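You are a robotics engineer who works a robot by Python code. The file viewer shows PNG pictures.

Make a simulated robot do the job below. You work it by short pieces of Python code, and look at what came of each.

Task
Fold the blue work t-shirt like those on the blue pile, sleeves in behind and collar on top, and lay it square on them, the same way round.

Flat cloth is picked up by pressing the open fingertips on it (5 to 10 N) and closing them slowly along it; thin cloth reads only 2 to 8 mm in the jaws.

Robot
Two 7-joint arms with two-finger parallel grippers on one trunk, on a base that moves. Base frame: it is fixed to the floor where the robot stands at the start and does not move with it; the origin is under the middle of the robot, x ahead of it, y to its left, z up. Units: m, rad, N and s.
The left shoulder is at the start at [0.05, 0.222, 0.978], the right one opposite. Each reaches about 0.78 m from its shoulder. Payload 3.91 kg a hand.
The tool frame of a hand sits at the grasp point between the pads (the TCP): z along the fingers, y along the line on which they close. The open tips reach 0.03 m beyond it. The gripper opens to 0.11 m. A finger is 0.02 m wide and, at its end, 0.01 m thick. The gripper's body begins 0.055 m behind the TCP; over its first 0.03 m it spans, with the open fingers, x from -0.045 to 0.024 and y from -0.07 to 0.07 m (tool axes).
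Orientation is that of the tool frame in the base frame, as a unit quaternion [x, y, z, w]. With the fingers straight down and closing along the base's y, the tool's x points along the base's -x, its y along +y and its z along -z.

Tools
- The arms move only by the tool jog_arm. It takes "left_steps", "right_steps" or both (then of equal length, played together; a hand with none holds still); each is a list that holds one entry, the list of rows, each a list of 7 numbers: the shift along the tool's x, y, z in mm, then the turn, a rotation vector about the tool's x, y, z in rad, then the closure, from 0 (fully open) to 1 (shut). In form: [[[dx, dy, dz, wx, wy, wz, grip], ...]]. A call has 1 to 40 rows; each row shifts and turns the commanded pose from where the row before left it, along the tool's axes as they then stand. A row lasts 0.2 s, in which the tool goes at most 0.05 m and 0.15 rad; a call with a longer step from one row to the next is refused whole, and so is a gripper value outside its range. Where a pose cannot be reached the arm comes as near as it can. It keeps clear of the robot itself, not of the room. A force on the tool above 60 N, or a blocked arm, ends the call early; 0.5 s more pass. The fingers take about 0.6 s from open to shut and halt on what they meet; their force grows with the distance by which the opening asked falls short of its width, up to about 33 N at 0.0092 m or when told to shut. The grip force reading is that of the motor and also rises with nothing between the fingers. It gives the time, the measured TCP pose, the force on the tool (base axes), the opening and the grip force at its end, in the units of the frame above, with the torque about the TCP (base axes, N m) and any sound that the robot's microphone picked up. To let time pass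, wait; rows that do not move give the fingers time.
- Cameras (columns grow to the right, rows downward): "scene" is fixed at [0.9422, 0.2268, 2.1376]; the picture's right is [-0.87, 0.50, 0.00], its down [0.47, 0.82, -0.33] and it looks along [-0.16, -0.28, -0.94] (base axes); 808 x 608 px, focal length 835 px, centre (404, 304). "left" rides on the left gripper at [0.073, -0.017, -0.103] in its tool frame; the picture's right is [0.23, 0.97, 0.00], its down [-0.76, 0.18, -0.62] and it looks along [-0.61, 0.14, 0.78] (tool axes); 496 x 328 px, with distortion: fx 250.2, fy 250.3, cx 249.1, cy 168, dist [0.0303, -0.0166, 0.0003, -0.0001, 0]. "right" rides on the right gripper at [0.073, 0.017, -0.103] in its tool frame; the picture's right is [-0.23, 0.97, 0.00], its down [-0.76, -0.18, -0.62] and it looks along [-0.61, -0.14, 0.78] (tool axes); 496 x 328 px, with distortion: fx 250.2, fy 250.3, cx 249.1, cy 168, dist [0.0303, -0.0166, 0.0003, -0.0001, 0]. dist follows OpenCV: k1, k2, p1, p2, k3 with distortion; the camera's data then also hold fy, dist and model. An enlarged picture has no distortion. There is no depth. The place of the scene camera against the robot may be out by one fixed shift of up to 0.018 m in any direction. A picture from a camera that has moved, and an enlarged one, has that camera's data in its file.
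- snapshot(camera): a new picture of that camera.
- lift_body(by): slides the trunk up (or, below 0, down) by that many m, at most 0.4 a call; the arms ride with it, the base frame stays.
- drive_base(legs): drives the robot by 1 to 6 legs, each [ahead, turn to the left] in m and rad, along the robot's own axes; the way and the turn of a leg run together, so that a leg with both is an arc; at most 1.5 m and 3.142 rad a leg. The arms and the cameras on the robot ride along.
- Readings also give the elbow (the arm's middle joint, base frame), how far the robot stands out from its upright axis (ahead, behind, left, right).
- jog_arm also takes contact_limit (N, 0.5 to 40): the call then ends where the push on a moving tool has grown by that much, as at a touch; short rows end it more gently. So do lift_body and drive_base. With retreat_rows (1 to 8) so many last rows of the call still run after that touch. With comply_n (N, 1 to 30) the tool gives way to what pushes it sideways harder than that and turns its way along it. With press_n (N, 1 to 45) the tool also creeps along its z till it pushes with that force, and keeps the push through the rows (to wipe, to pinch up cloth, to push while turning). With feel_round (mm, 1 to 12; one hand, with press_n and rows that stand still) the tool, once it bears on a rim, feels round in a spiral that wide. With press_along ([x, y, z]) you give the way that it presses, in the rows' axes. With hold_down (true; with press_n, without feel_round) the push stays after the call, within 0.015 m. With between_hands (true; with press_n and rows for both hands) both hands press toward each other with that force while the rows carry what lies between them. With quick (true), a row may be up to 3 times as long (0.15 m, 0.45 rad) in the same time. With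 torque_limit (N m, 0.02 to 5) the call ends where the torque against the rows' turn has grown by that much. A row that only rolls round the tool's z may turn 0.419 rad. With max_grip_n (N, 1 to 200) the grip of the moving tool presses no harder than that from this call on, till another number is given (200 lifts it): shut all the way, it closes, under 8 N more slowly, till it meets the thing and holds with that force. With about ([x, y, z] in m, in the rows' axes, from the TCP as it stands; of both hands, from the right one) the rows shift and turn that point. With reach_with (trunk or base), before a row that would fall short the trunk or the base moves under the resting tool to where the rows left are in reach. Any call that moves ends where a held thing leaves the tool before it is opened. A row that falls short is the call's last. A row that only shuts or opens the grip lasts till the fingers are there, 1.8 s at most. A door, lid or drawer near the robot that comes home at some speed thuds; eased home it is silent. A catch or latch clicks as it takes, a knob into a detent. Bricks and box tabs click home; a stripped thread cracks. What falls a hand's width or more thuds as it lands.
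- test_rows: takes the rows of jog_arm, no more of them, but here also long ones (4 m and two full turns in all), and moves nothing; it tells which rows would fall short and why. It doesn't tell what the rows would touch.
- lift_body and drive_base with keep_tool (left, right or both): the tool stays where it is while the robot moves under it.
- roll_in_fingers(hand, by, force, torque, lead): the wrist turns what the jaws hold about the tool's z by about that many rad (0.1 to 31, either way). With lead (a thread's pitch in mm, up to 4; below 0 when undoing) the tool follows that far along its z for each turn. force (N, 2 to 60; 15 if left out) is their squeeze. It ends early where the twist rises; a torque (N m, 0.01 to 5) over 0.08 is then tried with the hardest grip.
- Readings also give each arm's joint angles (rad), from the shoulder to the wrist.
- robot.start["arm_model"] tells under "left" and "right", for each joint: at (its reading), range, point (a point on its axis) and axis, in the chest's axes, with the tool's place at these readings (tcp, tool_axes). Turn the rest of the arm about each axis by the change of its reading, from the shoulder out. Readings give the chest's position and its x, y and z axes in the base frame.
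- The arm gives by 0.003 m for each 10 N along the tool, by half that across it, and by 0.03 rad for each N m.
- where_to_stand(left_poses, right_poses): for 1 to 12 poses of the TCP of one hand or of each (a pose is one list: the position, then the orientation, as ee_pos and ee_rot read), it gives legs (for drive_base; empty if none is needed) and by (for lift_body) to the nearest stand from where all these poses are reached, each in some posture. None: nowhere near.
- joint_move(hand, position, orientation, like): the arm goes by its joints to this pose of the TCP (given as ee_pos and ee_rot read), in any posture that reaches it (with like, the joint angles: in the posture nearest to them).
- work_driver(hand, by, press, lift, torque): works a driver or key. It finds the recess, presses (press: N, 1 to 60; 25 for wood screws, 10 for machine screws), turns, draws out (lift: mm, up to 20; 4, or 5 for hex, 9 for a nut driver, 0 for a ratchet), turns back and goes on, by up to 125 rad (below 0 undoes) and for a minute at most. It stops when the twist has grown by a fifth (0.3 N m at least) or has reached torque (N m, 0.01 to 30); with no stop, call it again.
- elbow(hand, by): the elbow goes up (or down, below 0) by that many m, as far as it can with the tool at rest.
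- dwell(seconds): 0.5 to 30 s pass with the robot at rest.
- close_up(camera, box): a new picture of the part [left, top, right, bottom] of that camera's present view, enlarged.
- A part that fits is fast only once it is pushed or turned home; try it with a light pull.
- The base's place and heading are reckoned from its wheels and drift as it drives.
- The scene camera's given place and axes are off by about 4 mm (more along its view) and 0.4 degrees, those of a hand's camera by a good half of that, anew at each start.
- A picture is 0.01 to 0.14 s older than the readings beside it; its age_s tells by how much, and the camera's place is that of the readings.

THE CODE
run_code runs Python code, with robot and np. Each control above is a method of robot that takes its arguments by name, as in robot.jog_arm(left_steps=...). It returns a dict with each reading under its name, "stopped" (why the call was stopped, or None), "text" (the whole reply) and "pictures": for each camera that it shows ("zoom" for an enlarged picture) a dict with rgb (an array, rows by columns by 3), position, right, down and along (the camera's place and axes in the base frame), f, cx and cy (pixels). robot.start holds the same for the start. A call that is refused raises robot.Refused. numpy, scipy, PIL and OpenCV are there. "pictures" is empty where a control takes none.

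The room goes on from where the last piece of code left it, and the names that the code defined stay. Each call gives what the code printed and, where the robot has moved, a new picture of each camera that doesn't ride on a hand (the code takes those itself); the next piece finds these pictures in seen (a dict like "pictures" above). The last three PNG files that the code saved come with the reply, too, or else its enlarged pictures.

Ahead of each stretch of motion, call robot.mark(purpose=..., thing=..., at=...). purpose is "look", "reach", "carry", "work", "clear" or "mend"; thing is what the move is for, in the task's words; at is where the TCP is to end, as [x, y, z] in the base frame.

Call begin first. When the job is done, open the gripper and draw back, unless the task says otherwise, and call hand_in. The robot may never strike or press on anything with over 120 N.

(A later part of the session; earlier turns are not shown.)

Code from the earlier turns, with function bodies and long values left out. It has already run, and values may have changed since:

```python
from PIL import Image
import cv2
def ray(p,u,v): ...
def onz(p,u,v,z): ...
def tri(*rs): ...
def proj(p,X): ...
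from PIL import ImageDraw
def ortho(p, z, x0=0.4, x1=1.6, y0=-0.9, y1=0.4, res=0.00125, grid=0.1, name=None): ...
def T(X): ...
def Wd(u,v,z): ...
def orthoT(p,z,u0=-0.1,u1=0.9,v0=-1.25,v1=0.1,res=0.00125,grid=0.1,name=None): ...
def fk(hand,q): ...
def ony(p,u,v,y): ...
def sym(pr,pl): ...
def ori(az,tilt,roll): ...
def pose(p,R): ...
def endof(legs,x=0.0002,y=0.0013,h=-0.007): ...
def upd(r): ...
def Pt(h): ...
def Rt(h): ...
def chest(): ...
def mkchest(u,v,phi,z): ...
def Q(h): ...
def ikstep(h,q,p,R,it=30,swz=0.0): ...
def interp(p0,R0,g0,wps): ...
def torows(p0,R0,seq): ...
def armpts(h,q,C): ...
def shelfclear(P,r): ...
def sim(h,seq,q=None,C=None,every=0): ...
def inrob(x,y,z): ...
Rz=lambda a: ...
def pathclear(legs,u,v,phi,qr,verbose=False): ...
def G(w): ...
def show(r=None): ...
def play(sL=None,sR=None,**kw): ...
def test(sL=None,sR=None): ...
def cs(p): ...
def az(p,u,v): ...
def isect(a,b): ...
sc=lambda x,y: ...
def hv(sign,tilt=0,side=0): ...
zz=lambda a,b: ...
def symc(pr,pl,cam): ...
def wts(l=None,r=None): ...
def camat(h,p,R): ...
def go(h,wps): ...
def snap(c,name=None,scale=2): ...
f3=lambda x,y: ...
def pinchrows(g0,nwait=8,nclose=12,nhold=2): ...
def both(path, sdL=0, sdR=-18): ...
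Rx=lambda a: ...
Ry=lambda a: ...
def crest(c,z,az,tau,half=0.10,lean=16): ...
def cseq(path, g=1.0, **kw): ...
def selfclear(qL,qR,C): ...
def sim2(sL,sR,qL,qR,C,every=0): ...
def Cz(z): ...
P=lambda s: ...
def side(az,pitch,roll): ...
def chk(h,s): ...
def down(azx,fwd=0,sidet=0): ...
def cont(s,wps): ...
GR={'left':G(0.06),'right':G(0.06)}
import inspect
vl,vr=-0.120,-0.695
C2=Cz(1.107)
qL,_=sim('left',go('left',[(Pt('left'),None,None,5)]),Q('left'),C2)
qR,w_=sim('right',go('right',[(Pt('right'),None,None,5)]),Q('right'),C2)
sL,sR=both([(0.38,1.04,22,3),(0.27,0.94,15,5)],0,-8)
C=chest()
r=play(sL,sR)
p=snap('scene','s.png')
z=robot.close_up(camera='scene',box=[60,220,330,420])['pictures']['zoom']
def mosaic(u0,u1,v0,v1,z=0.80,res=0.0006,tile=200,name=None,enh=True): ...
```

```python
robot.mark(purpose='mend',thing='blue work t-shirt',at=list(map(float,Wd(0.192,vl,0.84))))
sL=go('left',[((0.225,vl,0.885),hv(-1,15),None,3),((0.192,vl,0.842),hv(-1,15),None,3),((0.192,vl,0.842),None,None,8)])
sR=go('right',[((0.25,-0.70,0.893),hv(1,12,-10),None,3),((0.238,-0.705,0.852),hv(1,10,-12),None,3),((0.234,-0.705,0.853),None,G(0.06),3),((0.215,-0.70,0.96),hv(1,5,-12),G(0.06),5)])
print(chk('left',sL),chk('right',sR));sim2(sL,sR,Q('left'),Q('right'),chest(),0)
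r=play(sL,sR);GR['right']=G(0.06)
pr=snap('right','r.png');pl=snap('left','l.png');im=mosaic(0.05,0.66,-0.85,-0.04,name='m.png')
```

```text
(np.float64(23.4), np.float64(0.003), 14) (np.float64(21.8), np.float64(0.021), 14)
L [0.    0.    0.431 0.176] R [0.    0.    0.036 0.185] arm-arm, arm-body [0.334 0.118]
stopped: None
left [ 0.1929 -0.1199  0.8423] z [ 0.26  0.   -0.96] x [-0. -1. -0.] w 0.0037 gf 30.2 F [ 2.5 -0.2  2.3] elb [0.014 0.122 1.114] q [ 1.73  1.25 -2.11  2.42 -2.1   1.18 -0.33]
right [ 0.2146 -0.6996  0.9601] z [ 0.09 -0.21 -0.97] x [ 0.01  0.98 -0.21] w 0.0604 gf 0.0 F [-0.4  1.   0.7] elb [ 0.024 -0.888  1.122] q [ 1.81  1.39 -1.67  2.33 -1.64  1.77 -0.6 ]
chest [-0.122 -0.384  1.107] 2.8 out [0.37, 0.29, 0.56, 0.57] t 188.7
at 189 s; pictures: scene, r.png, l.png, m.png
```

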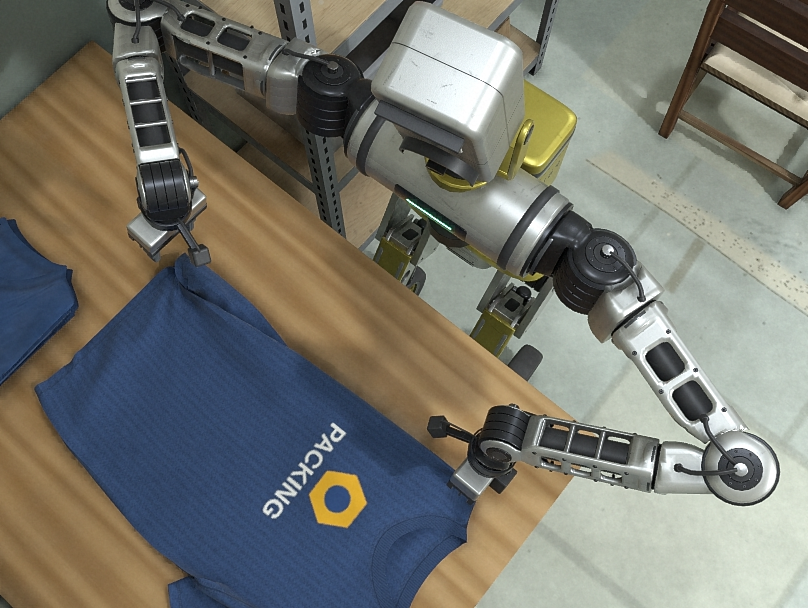

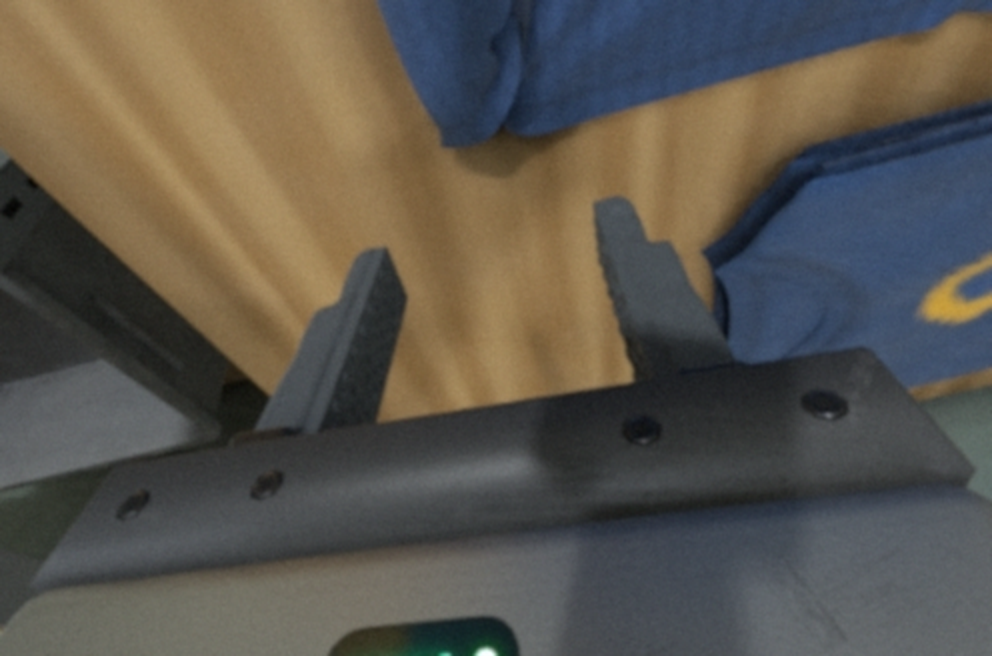

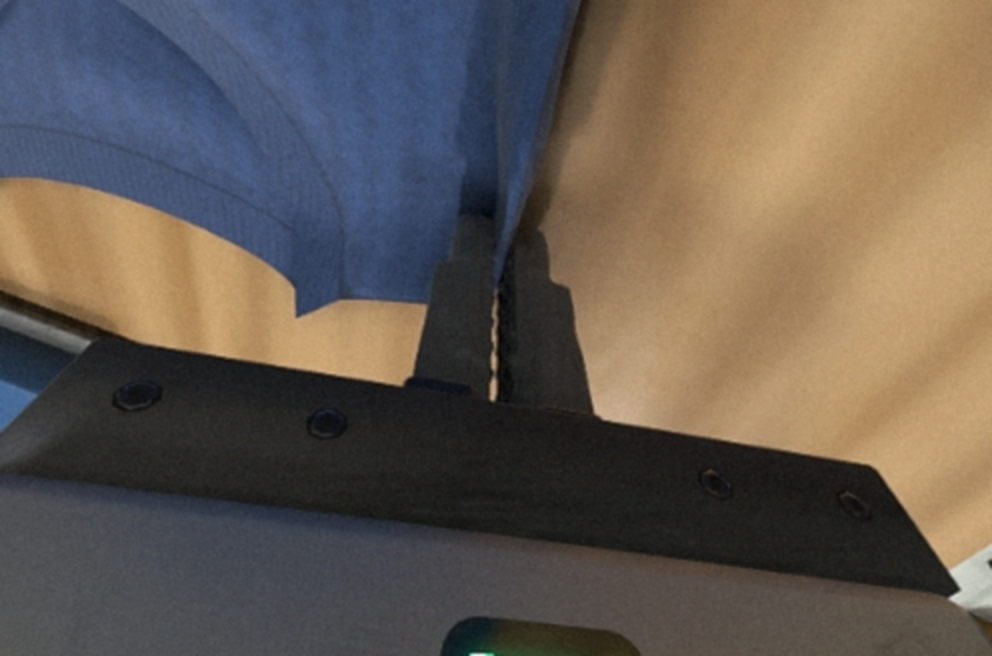

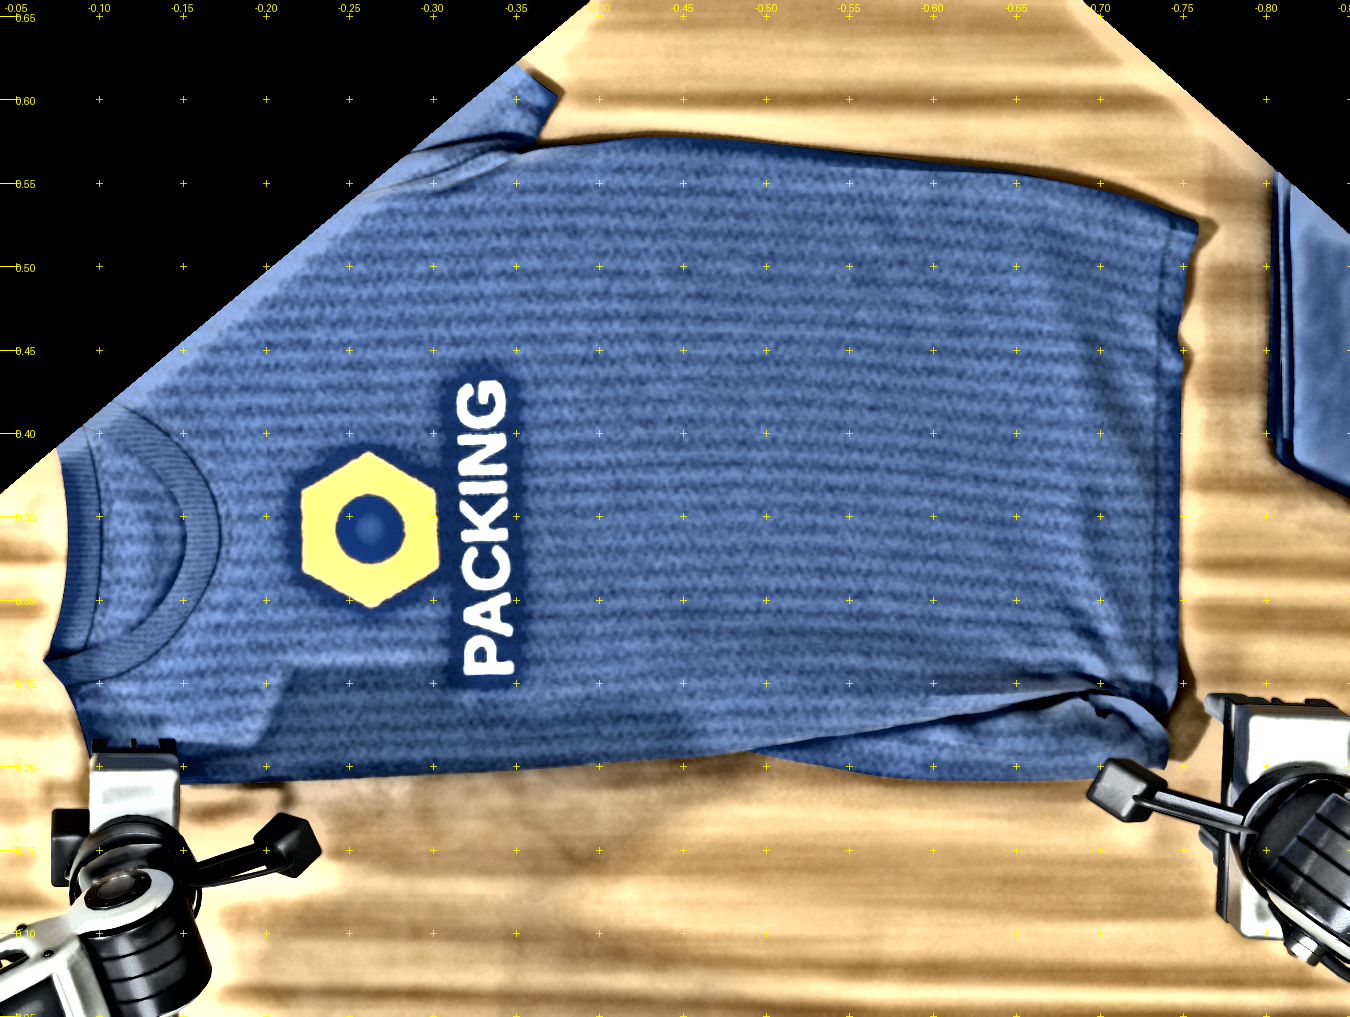

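```python
z=robot.close_up(camera='scene',box=[130,240,290,360])['pictures']['zoom'];Image.fromarray((z['rgb']*1.5).clip(0,255).astype(np.uint8)).save('z.png')
z2=robot.close_up(camera='right',box=[160,0,320,106])['pictures']['zoom'];Image.fromarray((z2['rgb']*1.5).clip(0,255).astype(np.uint8)).save('z2.png')
im=mosaic(0.15,0.36,-0.80,-0.45,res=0.0003,tile=134,name='m.png',enh=False)
```

```text
at 189 s; pictures: z.png, z2.png, m.png
```

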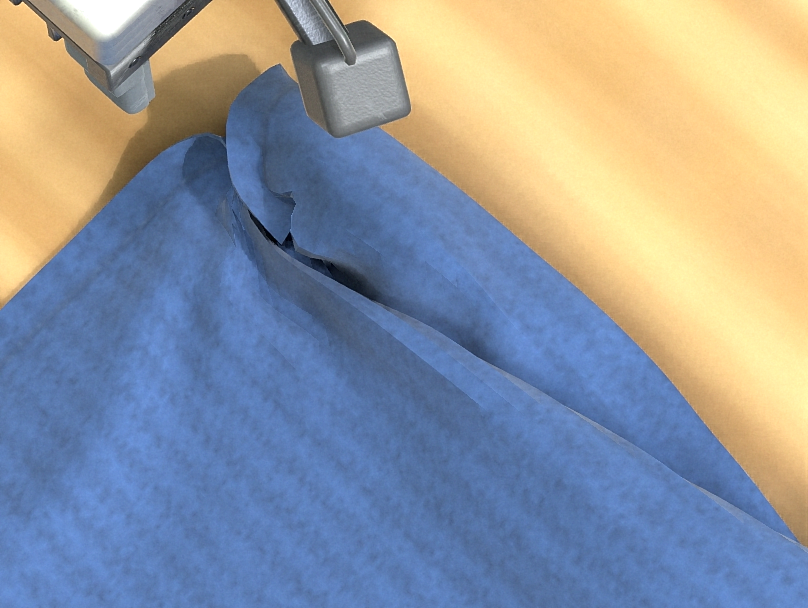

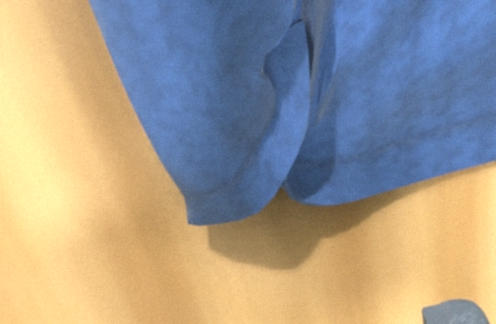

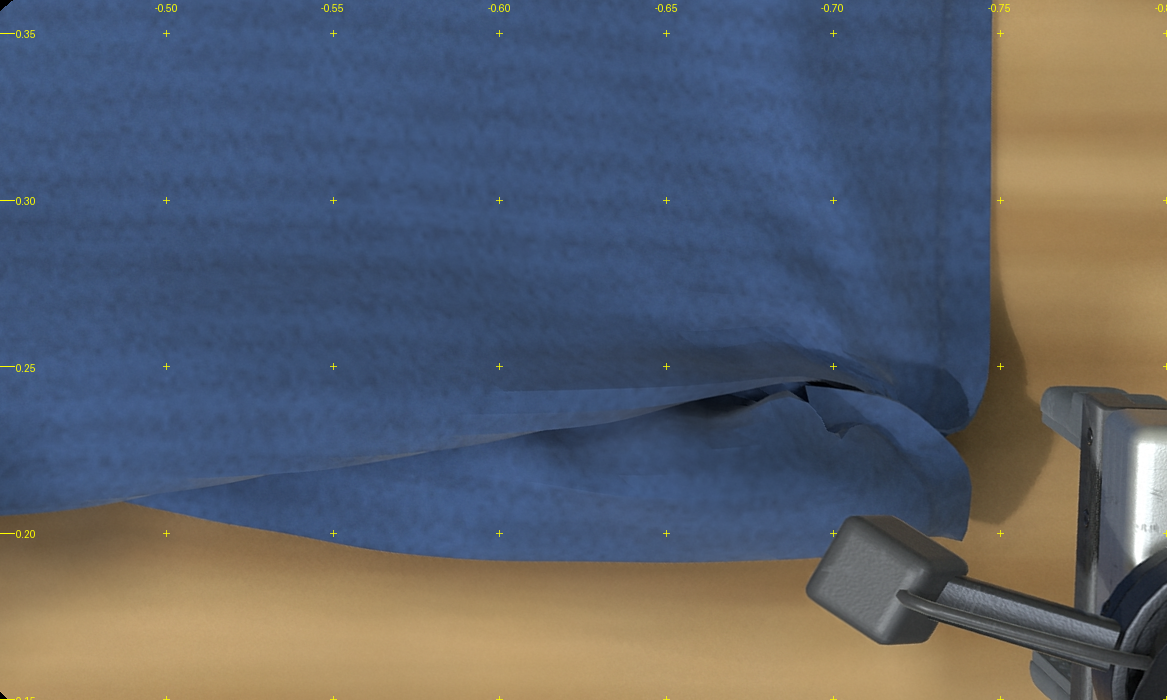

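```python
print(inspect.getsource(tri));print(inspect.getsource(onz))
zc=cs(z)
for a,b in [((281,66),(190,224)),((285,243),(301,21)),((222,137),(287,190))]:
    try:
        o=tri([zc,z2],[a,b])
    except Exception as e:
        o=tri(zc,a,z2,b)
    print(o)
```

```text
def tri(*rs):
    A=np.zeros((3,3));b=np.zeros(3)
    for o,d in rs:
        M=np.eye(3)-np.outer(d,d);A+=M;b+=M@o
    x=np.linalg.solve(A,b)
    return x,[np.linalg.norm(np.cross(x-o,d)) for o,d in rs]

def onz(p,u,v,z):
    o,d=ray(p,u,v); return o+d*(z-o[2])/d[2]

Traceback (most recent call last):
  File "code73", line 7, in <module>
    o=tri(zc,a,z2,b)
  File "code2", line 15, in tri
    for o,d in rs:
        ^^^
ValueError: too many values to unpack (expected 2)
at 189 s; pictures: none, as the robot has not moved
```

```python
def tr2(pa,a,pb,b):
    x,e=tri(ray(pa,*a),ray(pb,*b));return T(x).round(4),np.round(e,4)
for a,b in [((281,66),(190,224)),((285,243),(301,21)),((222,137),(287,190))]:
    print(tr2(zc,a,z2,b))
s1=go('right',[((0.192,-0.70,0.87),hv(1,0,-12),G(0.048),3),((0.190,-0.70,0.842),None,None,2)])
s2=cont(s1,[((0.19,-0.70,0.833),None,1,1),((0.165,-0.712,0.868),hv(1,-5,-12),1,3),((0.115,-0.738,0.865),hv(1,-10,-12),1,3),((0.085,-0.748,0.842),hv(1,-15,-12),1,3)])
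print(sim('right',s1+s2,None,None,3)[1])
qs,_=sim('right',s1+s2);print(np.array([selfclear(Q('left'),q,chest()) for q in qs]).min(0))
```

```text
(array([ 0.1993, -0.7323,  0.8114]), array([0.0005, 0.0005]))
(array([ 0.2447, -0.6842,  0.8149]), array([0.0001, 0.0001]))
(array([ 0.2314, -0.7262,  0.8184]), array([0.0006, 0.0006]))
   2 [ 0.192 -0.7    0.87 ] q [ 1.62  1.4  -1.83  2.34 -1.83  1.59 -0.56] elb [ 0.02 -0.89  1.1 ] err 0.000 0.00
   5 [ 0.19  -0.7    0.833] q [ 1.54  1.37 -1.9   2.31 -1.94  1.49 -0.53] elb [ 0.03 -0.89  1.1 ] err 0.000 0.00
   8 [ 0.165 -0.712  0.868] q [ 1.61  1.47 -1.85  2.37 -1.78  1.63 -0.61] elb [ 0.   -0.89  1.1 ] err 0.000 0.00
   11 [ 0.115 -0.738  0.865] q [ 1.6   1.65 -1.87  2.45 -1.79  1.67 -0.72] elb [-0.05 -0.9   1.1 ] err 0.000 0.00
   14 [ 0.085 -0.748  0.842] q [ 1.53  1.7  -1.93  2.45 -1.83  1.65 -0.77] elb [-0.07 -0.9   1.1 ] err 0.000 0.00
[ 0.     0.    -0.013  0.169]
[0.334 0.118]
at 189 s; pictures: none, as the robot has not moved
```

```python
for tl in (-20,-30,-40,-50):
  for sd in (-12,-25,0):
    tip=np.array([0.085,-0.755,0.812]);R=hv(1,tl,sd);pe=tip-0.025*R[:,2]
    s2=cont(s1,[((0.19,-0.70,0.833),None,1,1),((0.175,-0.712,0.868),hv(1,tl*0.3,-12+(sd+12)*.3),1,3),((0.135,-0.735,0.865),hv(1,tl*.7,-12+(sd+12)*.7),1,3),(pe,R,1,3)])
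    qs,w=sim('right',s1+s2);print(tl,sd,w,qs[-1].round(2),np.array([selfclear(Q('left'),q,chest()) for q in qs]).min(0))
```

```text
-20 -12 [0.    0.    0.013 0.16 ] [ 1.52  1.61 -1.94  2.36 -1.77  1.67 -0.78] [0.334 0.118]
-20 -25 [0.    0.    0.03  0.145] [ 1.49  1.45 -2.    2.41 -1.89  1.79 -0.58] [0.334 0.118]
-20 0 [ 0.     0.    -0.021  0.164] [ 1.54  1.73 -1.92  2.27 -1.62  1.57 -0.97] [0.334 0.118]
-30 -12 [0.    0.    0.026 0.144] [ 1.51  1.49 -1.96  2.22 -1.63  1.74 -0.82] [0.334 0.118]
-30 -25 [0.    0.    0.035 0.131] [ 1.49  1.35 -2.    2.28 -1.75  1.84 -0.65] [0.334 0.118]
-30 0 [0.    0.    0.016 0.148] [ 1.52  1.6  -1.93  2.15 -1.5   1.66 -0.97] [0.334 0.118]
-40 -12 [0.    0.    0.035 0.123] [ 1.49  1.38 -1.97  2.09 -1.51  1.81 -0.86] [0.334 0.118]
-40 -25 [0.    0.    0.035 0.111] [ 1.47  1.26 -2.01  2.15 -1.62  1.89 -0.73] [0.334 0.118]
-40 0 [0.    0.    0.028 0.127] [ 1.49  1.47 -1.95  2.01 -1.39  1.74 -0.99] [0.334 0.118]
-50 -12 [0.    0.    0.035 0.097] [ 1.45  1.27 -2.    1.95 -1.4   1.88 -0.91] [0.334 0.118]
-50 -25 [0.    0.    0.035 0.087] [ 1.43  1.17 -2.03  2.02 -1.51  1.95 -0.81] [0.334 0.118]
-50 0 [0.    0.    0.035 0.1  ] [ 1.45  1.36 -1.98  1.87 -1.29  1.82 -1.01] [0.334 0.118]
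at 189 s; pictures: none, as the robot has not moved
```

```python
robot.mark(purpose='mend',thing='blue work t-shirt',at=list(map(float,Wd(0.196,-0.70,0.833))))
s1=go('right',[((0.198,-0.70,0.875),hv(1,0,-12),G(0.05),3),((0.196,-0.70,0.84),None,None,3)])
r=play(None,s1);GR['right']=G(0.05)
r=upd(robot.jog_arm(right_steps=pinchrows(GR['right'],6,10,3),press_n=7));show(r);GR['right']=1
pr=snap('right','r.png')
```

```text
stopped: None
left [ 0.1929 -0.1198  0.8424] z [ 0.26  0.   -0.96] x [-0. -1. -0.] w 0.0037 gf 30.7 F [ 2.8 -0.4  1.4] elb [0.014 0.122 1.114] q [ 1.73  1.25 -2.11  2.42 -2.1   1.18 -0.33]
right [ 0.1958 -0.6997  0.8399] z [-0.   -0.21 -0.98] x [ 0.    0.98 -0.21] w 0.0503 gf 0.1 F [-1.7  0.8  1.3] elb [ 0.033 -0.887  1.101] q [ 1.58  1.36 -1.91  2.3  -1.9   1.5  -0.54]
chest [-0.122 -0.384  1.107] 2.8 out [0.37, 0.29, 0.56, 0.57] t 190.3
stopped: None
left [ 0.1926 -0.1194  0.8423] z [ 0.26  0.   -0.96] x [-0. -1. -0.] w 0.0037 gf 30.8 F [ 2.7 -0.4  1.2] elb [0.013 0.123 1.114] q [ 1.73  1.25 -2.11  2.42 -2.1   1.18 -0.33]
right [ 0.1969 -0.7007  0.8361] z [ 0.   -0.21 -0.98] x [-0.    0.98 -0.21] w 0.0077 gf 9.1 F [ 1.8 -0.   7. ] elb [ 0.034 -0.886  1.099] q [ 1.56  1.36 -1.91  2.29 -1.92  1.49 -0.54]
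chest [-0.122 -0.384  1.107] 2.8 out [0.37, 0.29, 0.56, 0.57] t 199.2
at 199 s; pictures: scene, r.png
```

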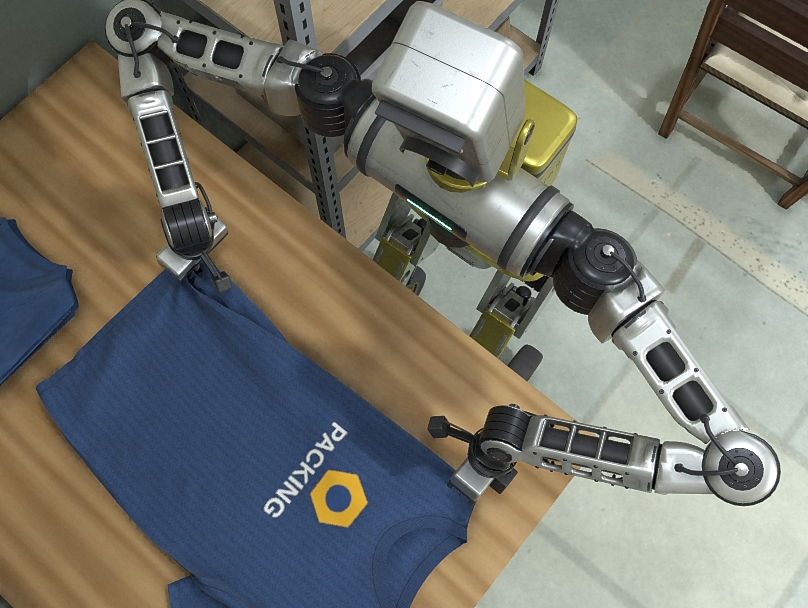

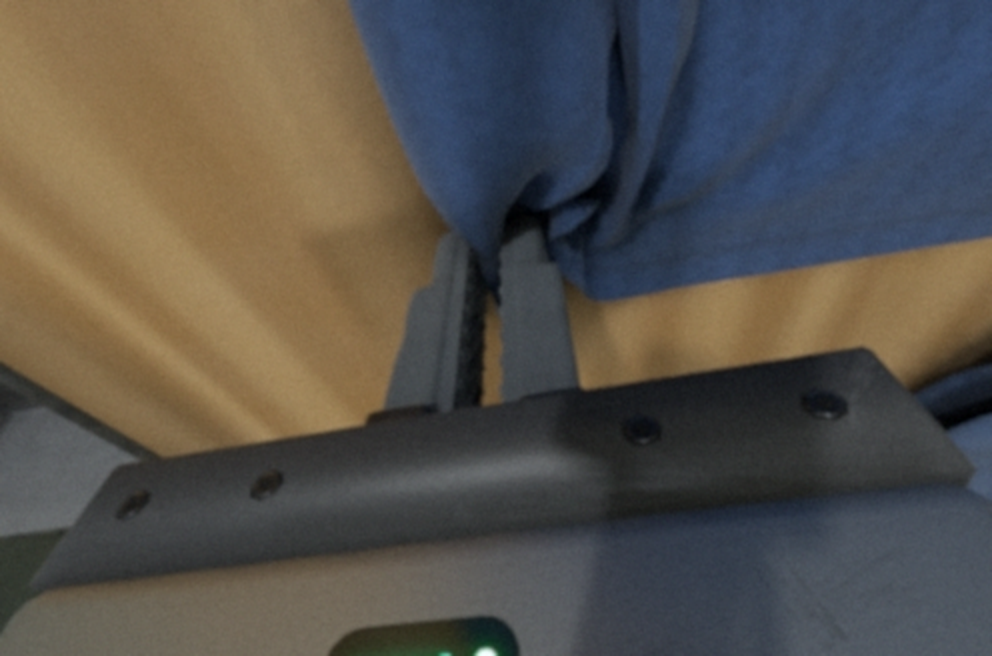

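```python
robot.mark(purpose='mend',thing='blue work t-shirt',at=list(map(float,Wd(0.135,-0.722,0.865))))
s2=go('right',[((0.183,-0.706,0.866),hv(1,-6,-14),1,3),((0.135,-0.722,0.865),hv(1,-17,-19),1,4)])
print(sim('right',s2)[1])
r=play(None,s2)
pr=snap('right','r.png');im=mosaic(0.05,0.66,-0.85,-0.04,name='m.png')
```

```text
[0.    0.    0.036 0.181]
stopped: None
left [ 0.1927 -0.1197  0.8424] z [ 0.26  0.   -0.96] x [-0. -1. -0.] w 0.0037 gf 30.6 F [ 2.7 -1.3  1.5] elb [0.013 0.123 1.114] q [ 1.73  1.25 -2.11  2.42 -2.1   1.18 -0.33]
right [ 0.1342 -0.7223  0.8618] z [-0.28 -0.32 -0.9 ] x [-0.09  0.95 -0.31] w 0.0061 gf 3.9 F [-0.7  3.  -1.5] elb [ 0.024 -0.889  1.101] q [ 1.58  1.4  -1.89  2.34 -1.71  1.78 -0.6 ]
chest [-0.122 -0.384  1.107] 2.8 out [0.37, 0.29, 0.56, 0.58] t 201.1
at 206 s; pictures: scene, r.png, m.png
```

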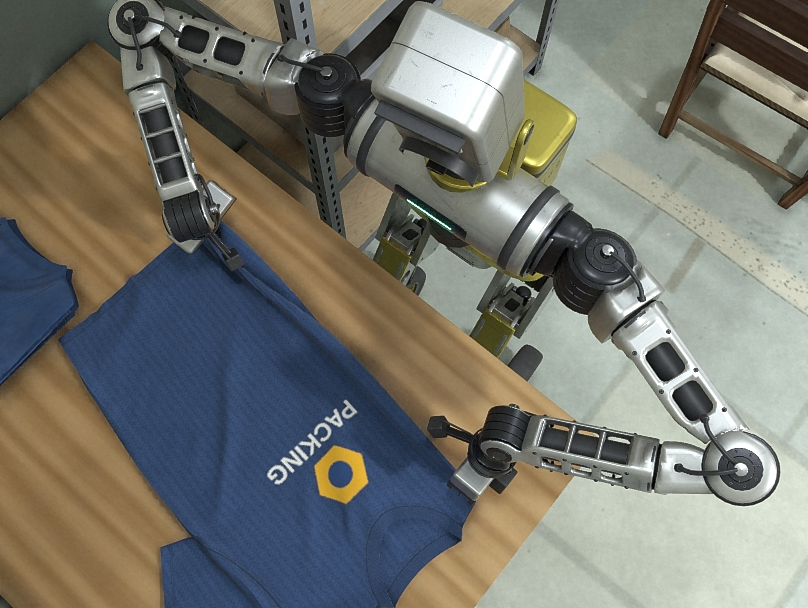

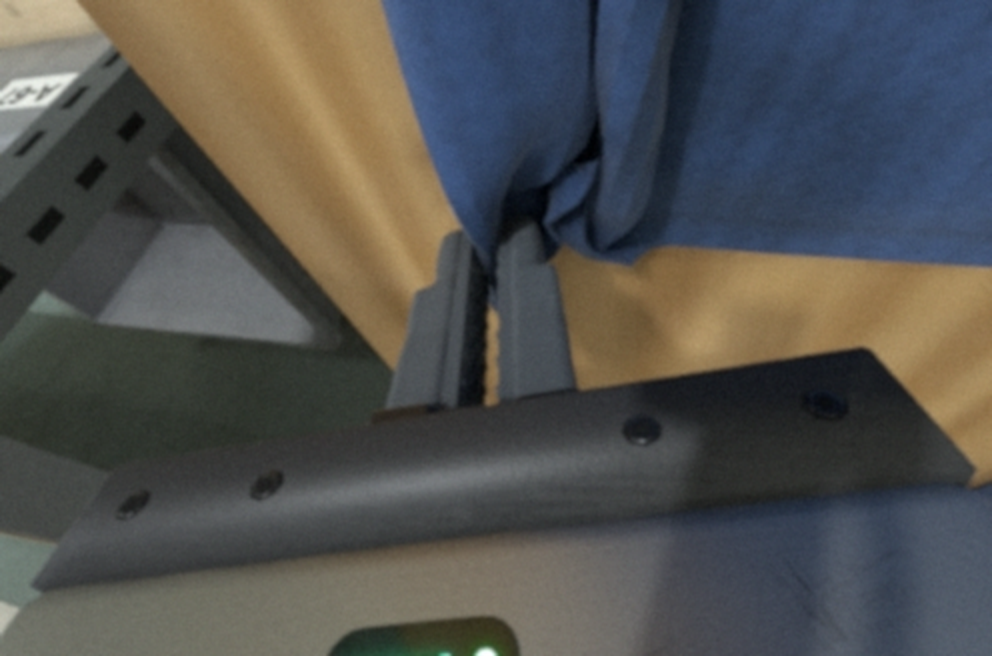

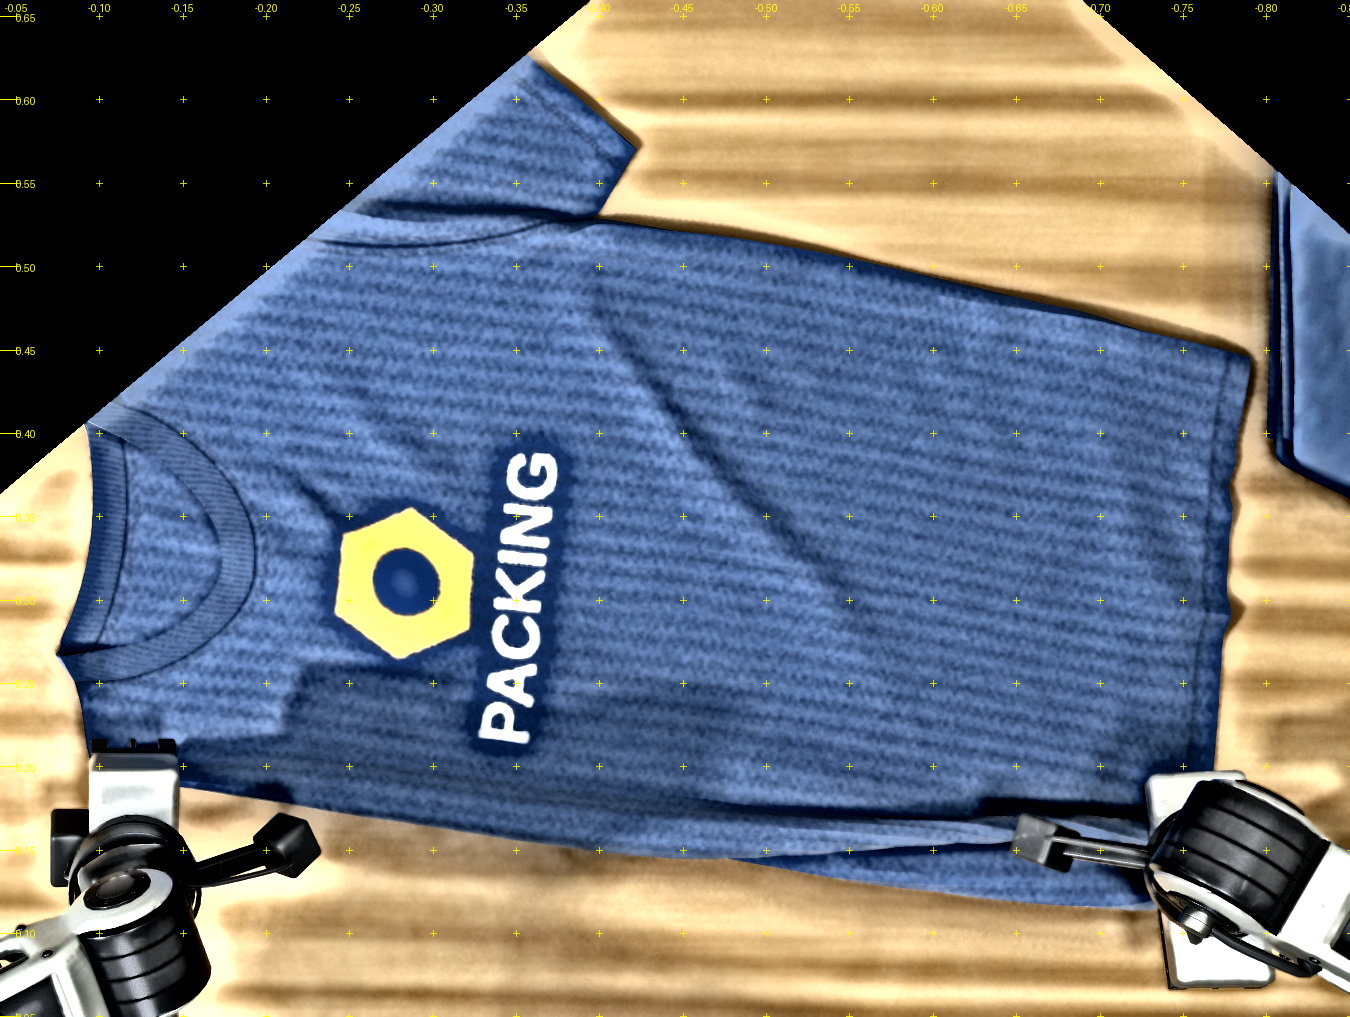

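```python
z2=robot.close_up(camera='right',box=[200,40,380,160])['pictures']['zoom'];Image.fromarray((z2['rgb']*1.7).clip(0,255).astype(np.uint8)).resize((992,656),Image.LANCZOS).save('z2.png')
im=mosaic(0.08,0.56,-0.82,-0.30,res=0.0004,tile=134,name='m.png',enh=True)
g=im.mean(2);d=cv2.GaussianBlur(g,(0,0),sigmaX=14,sigmaY=2.5)-cv2.GaussianBlur(g,(0,0),sigmaX=14,sigmaY=16)
Image.fromarray((128+d*45).clip(0,255).astype(np.uint8)).save('d.png')
```

```text
at 207 s; pictures: z2.png, m.png, d.png
```

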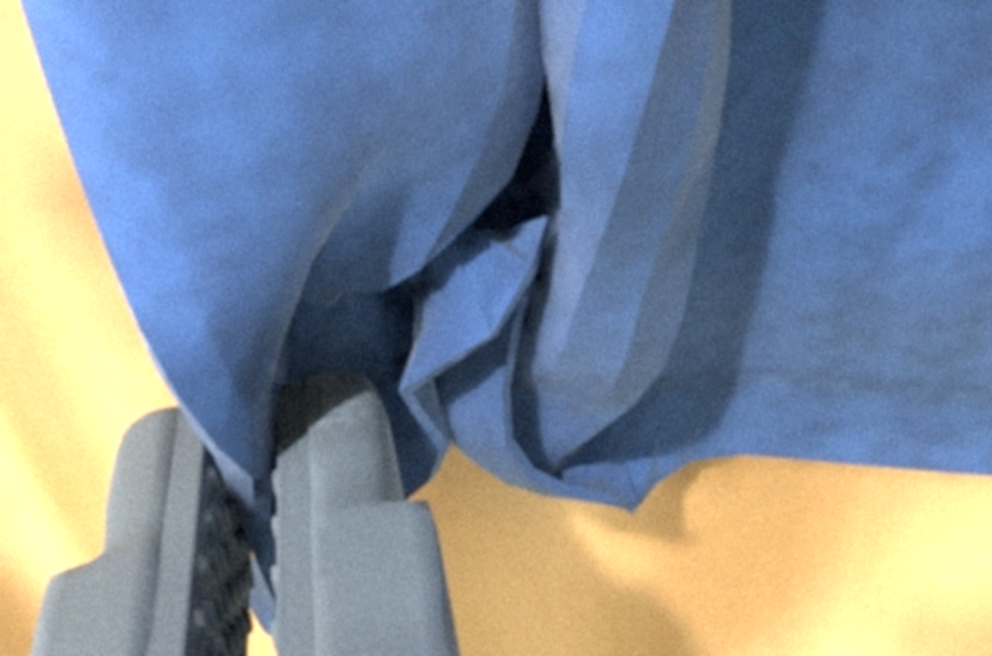

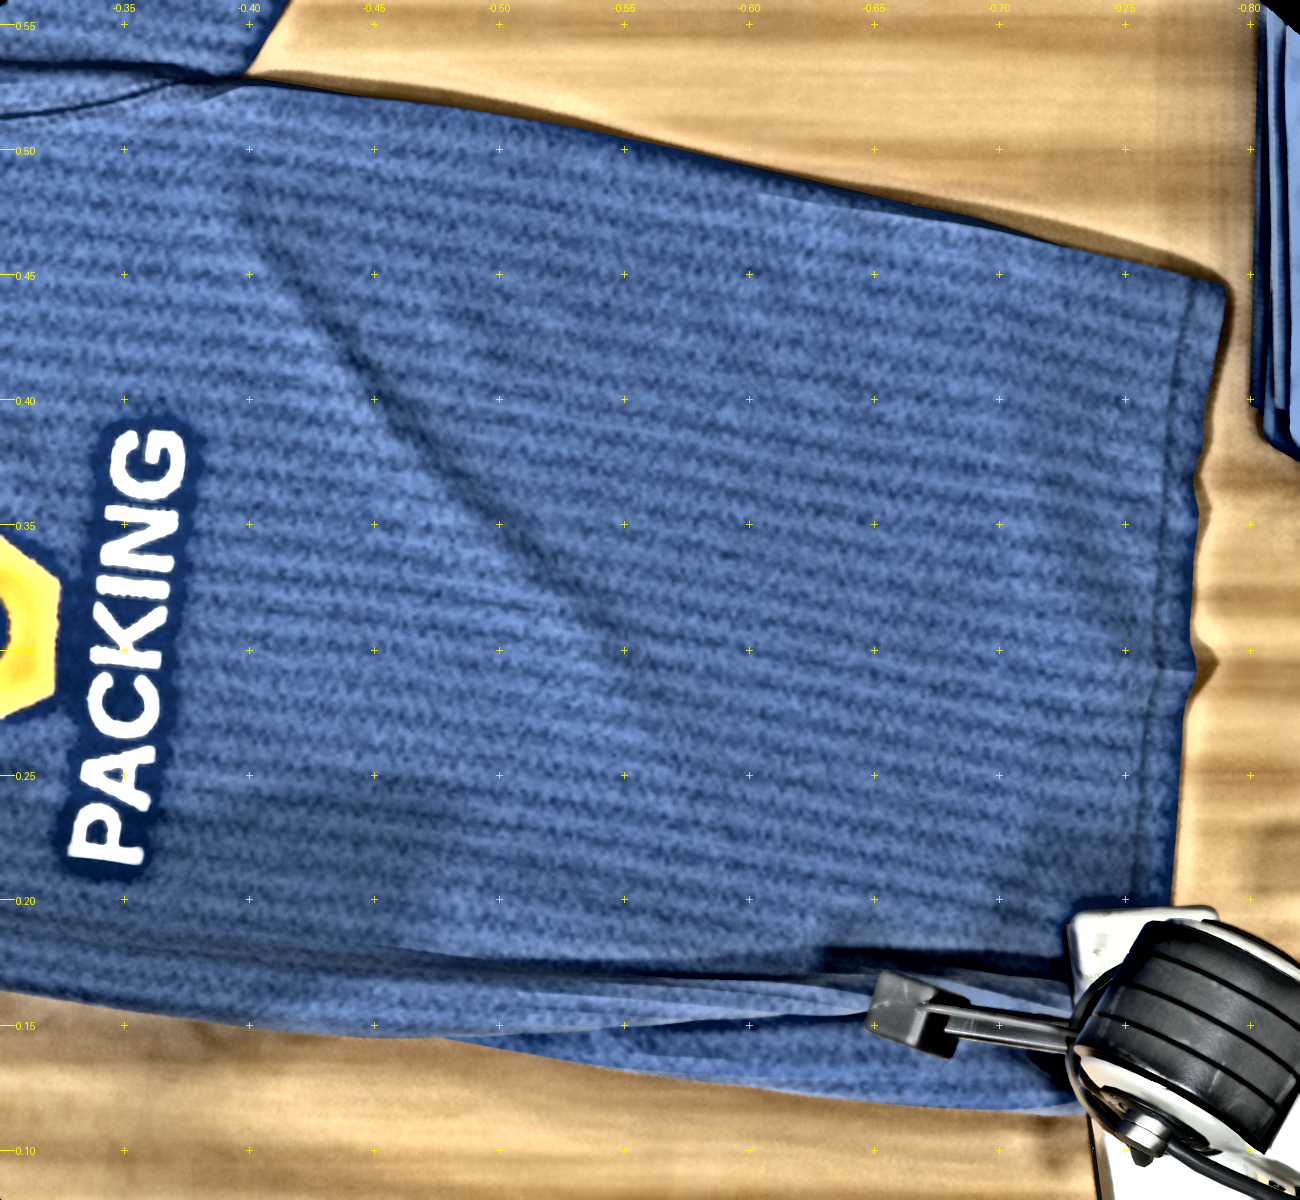

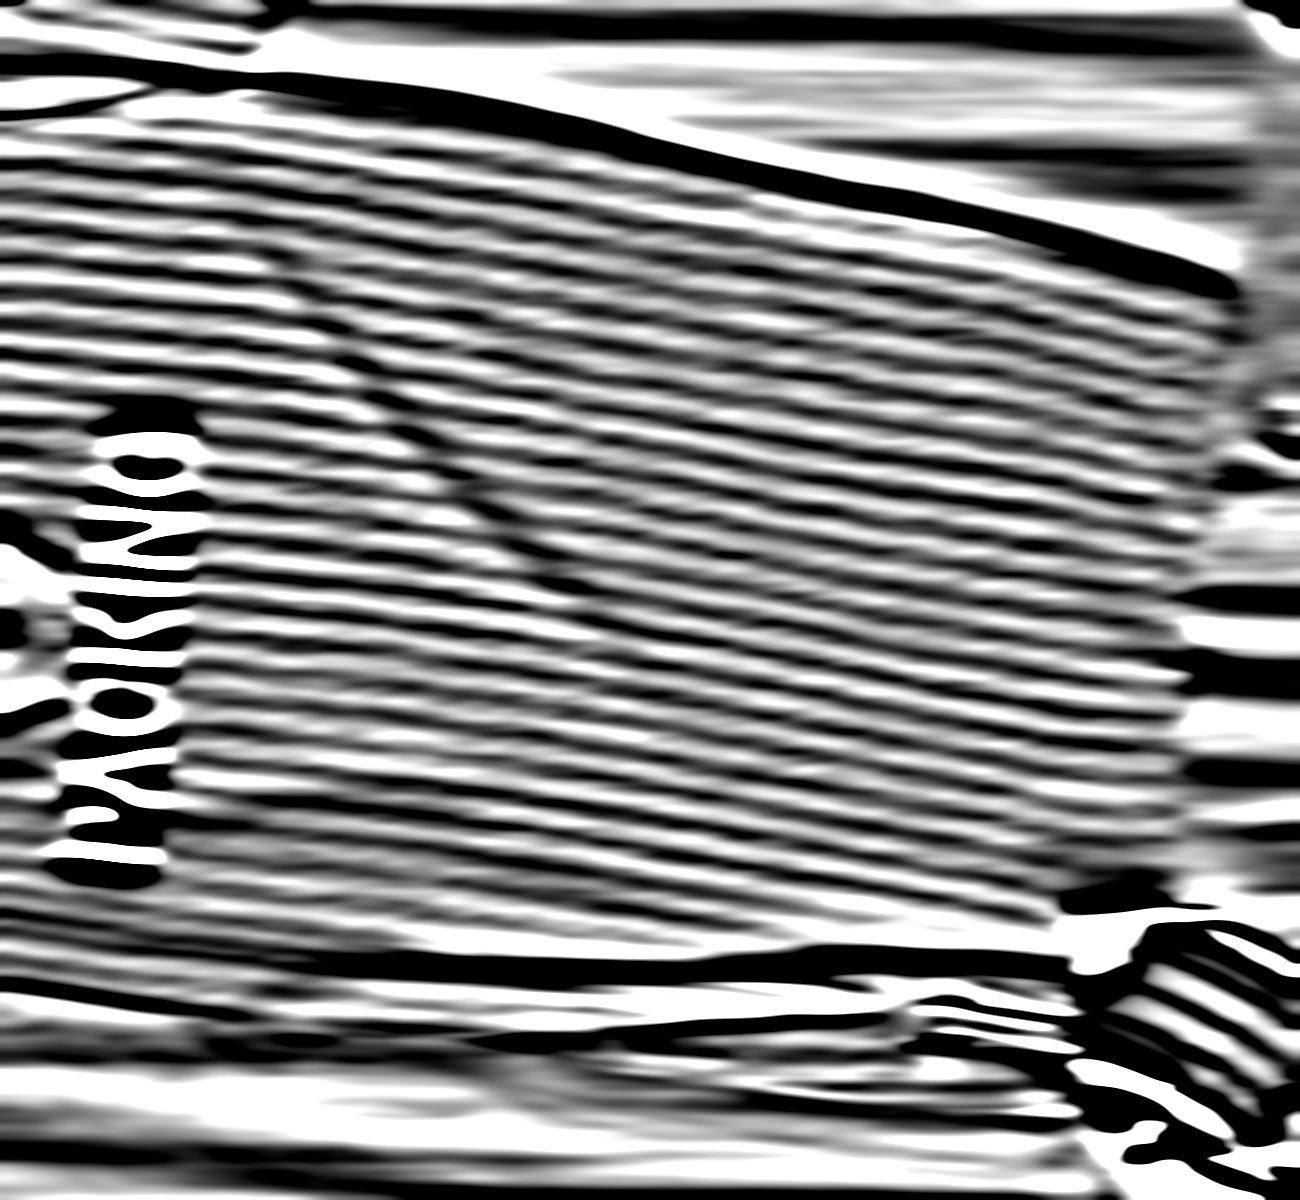

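```python
import linecache
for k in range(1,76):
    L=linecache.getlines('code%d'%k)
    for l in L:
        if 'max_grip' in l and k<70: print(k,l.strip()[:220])
vl,vr=-0.12,-0.718
sL=go('left',[((0.225,vl,0.905),hv(-1,15),None,2),((0.31,vl,1.0),hv(-1,18),None,4),((0.42,vl,1.10),hv(-1,27),None,4),((0.53,vl,1.21),hv(-1,42),None,4),((0.57,vl,1.25),hv(-1,48),None,2)])
sR=go('right',[((0.165,vr,0.915),hv(1,-5,-16),None,2),((0.275,vr,1.005),hv(1,12,-10),None,4),((0.405,vr,1.105),hv(1,26,-5),None,4),((0.53,vr,1.215),hv(1,42,0),None,4),((0.57,vr,1.25),hv(1,48,0),None,2)])
print(chk('left',sL),chk('right',sR));sim2(sL,sR,Q('left'),Q('right'),chest(),4);test(sL,sR)
```

```text
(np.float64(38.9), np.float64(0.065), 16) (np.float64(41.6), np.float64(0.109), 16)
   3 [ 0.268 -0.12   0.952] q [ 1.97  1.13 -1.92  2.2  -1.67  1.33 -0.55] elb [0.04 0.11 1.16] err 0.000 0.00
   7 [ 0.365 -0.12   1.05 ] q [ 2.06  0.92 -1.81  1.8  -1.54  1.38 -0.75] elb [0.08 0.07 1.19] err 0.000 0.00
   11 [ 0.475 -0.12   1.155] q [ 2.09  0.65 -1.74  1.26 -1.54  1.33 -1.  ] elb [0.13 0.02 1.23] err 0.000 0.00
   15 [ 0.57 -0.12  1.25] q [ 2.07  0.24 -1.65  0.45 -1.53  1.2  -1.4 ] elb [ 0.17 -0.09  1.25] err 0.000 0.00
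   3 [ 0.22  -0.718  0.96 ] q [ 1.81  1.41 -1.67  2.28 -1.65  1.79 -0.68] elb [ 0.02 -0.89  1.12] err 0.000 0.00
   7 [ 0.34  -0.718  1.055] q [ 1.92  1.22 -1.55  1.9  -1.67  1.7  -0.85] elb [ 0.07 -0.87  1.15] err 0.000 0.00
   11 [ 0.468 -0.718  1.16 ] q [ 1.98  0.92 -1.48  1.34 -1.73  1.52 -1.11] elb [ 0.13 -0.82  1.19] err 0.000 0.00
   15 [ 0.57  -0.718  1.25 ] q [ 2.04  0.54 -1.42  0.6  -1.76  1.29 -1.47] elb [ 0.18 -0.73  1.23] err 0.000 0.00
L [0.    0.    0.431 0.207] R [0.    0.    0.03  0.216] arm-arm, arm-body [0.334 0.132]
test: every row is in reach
at 207 s; pictures: scene
```

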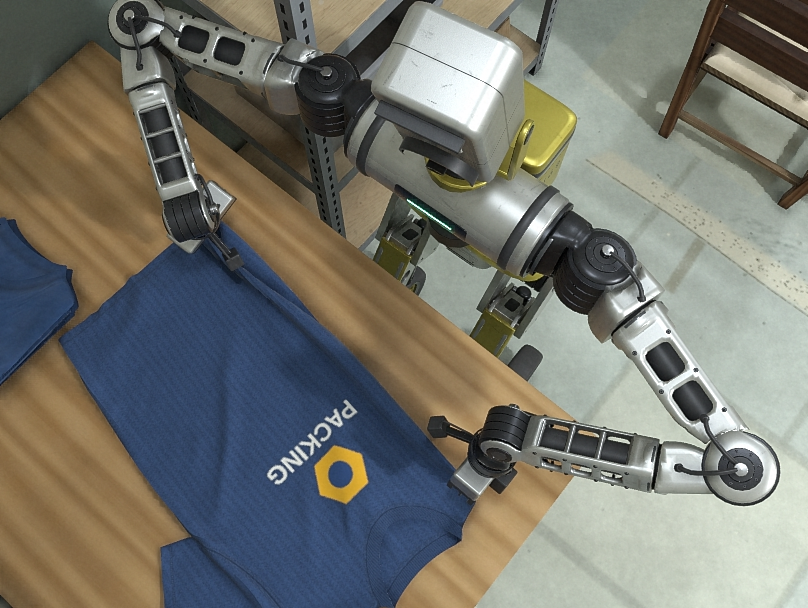

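```python
robot.mark(purpose='mend',thing='blue work t-shirt',at=list(map(float,Wd(*Pt('right')))))
r=upd(robot.jog_arm(right_steps=[[[0,0,0,0,0,0,1.0]]*2],max_grip_n=25));show(r)
```

```text
stopped: None
left [ 0.1927 -0.1197  0.8423] z [ 0.26  0.   -0.96] x [-0. -1. -0.] w 0.0037 gf 30.1 F [ 2.7 -1.1  1.5] elb [0.013 0.123 1.114] q [ 1.73  1.25 -2.11  2.42 -2.1   1.18 -0.33]
right [ 0.1346 -0.7218  0.8617] z [-0.28 -0.32 -0.9 ] x [-0.09  0.95 -0.31] w 0.0048 gf 27.6 F [-0.6  2.9 -1. ] elb [ 0.025 -0.889  1.101] q [ 1.58  1.39 -1.89  2.34 -1.71  1.78 -0.6 ]
chest [-0.122 -0.384  1.107] 2.8 out [0.37, 0.29, 0.56, 0.58] t 207.7
at 208 s; pictures: scene
```

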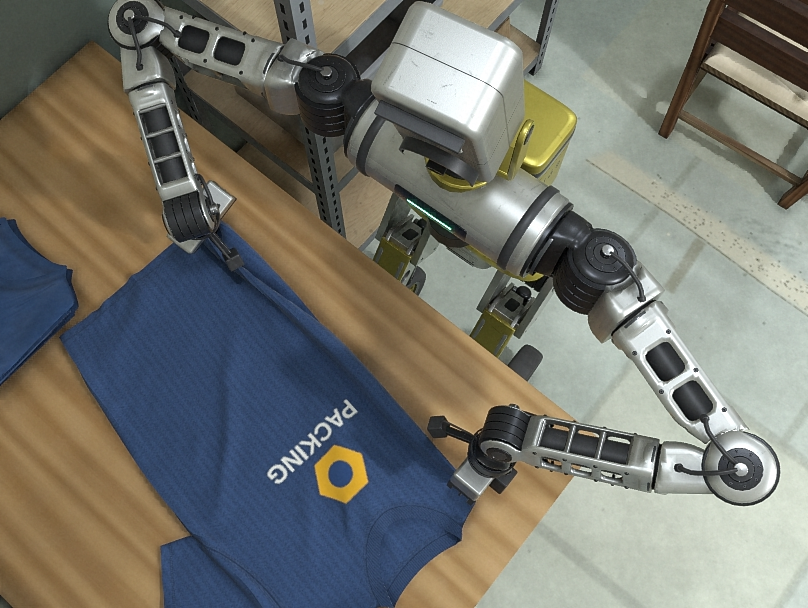

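```python
robot.mark(purpose='mend',thing='blue work t-shirt',at=list(map(float,Wd(0.40,vr,1.14))))
sL=go('left',[((0.225,vl,0.91),hv(-1,15),None,2),((0.305,vl,1.015),hv(-1,18),None,4),((0.40,vl,1.135),hv(-1,25),None,4)])
sR=go('right',[((0.16,vr,0.92),hv(1,-5,-16),None,2),((0.255,vr,1.025),hv(1,10,-14),None,4),((0.375,vr,1.14),hv(1,24,-12),None,4)])
print(chk('left',sL),chk('right',sR));sim2(sL,sR,Q('left'),Q('right'),chest(),0)
r=play(sL,sR)
pr=snap('right','r.png');pl=snap('left','l.png')
z=cs(robot.close_up(camera='scene',box=[0,240,300,466])['pictures']['zoom']);Image.fromarray((z['rgb']*1.4).clip(0,255).astype(np.uint8)).save('z.png')
```

```text
(np.float64(38.3), np.float64(0.031), 10) (np.float64(41.6), np.float64(0.11), 10)
L [0.    0.    0.431 0.21 ] R [0.    0.    0.028 0.219] arm-arm, arm-body [0.334 0.132]
stopped: None
left [ 0.4011 -0.1209  1.1344] z [ 0.42  0.   -0.91] x [-0.   -1.   -0.01] w 0.0037 gf 30.6 F [-1.  -0.1 -2. ] elb [0.1   0.045 1.223] q [ 2.13  0.78 -1.72  1.52 -1.47  1.5  -0.89]
right [ 0.3749 -0.7182  1.1403] z [ 0.4  -0.21 -0.89] x [ 0.08  0.98 -0.19] w 0.0046 gf 26.9 F [-1.  -0.3  0.4] elb [ 0.1   -0.843  1.182] q [ 2.03  1.04 -1.5   1.68 -1.72  1.82 -0.93]
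chest [-0.122 -0.384  1.106] 2.8 out [0.56, 0.29, 0.48, 0.53] t 210.5
at 212 s; pictures: scene, r.png, l.png, z.png
```

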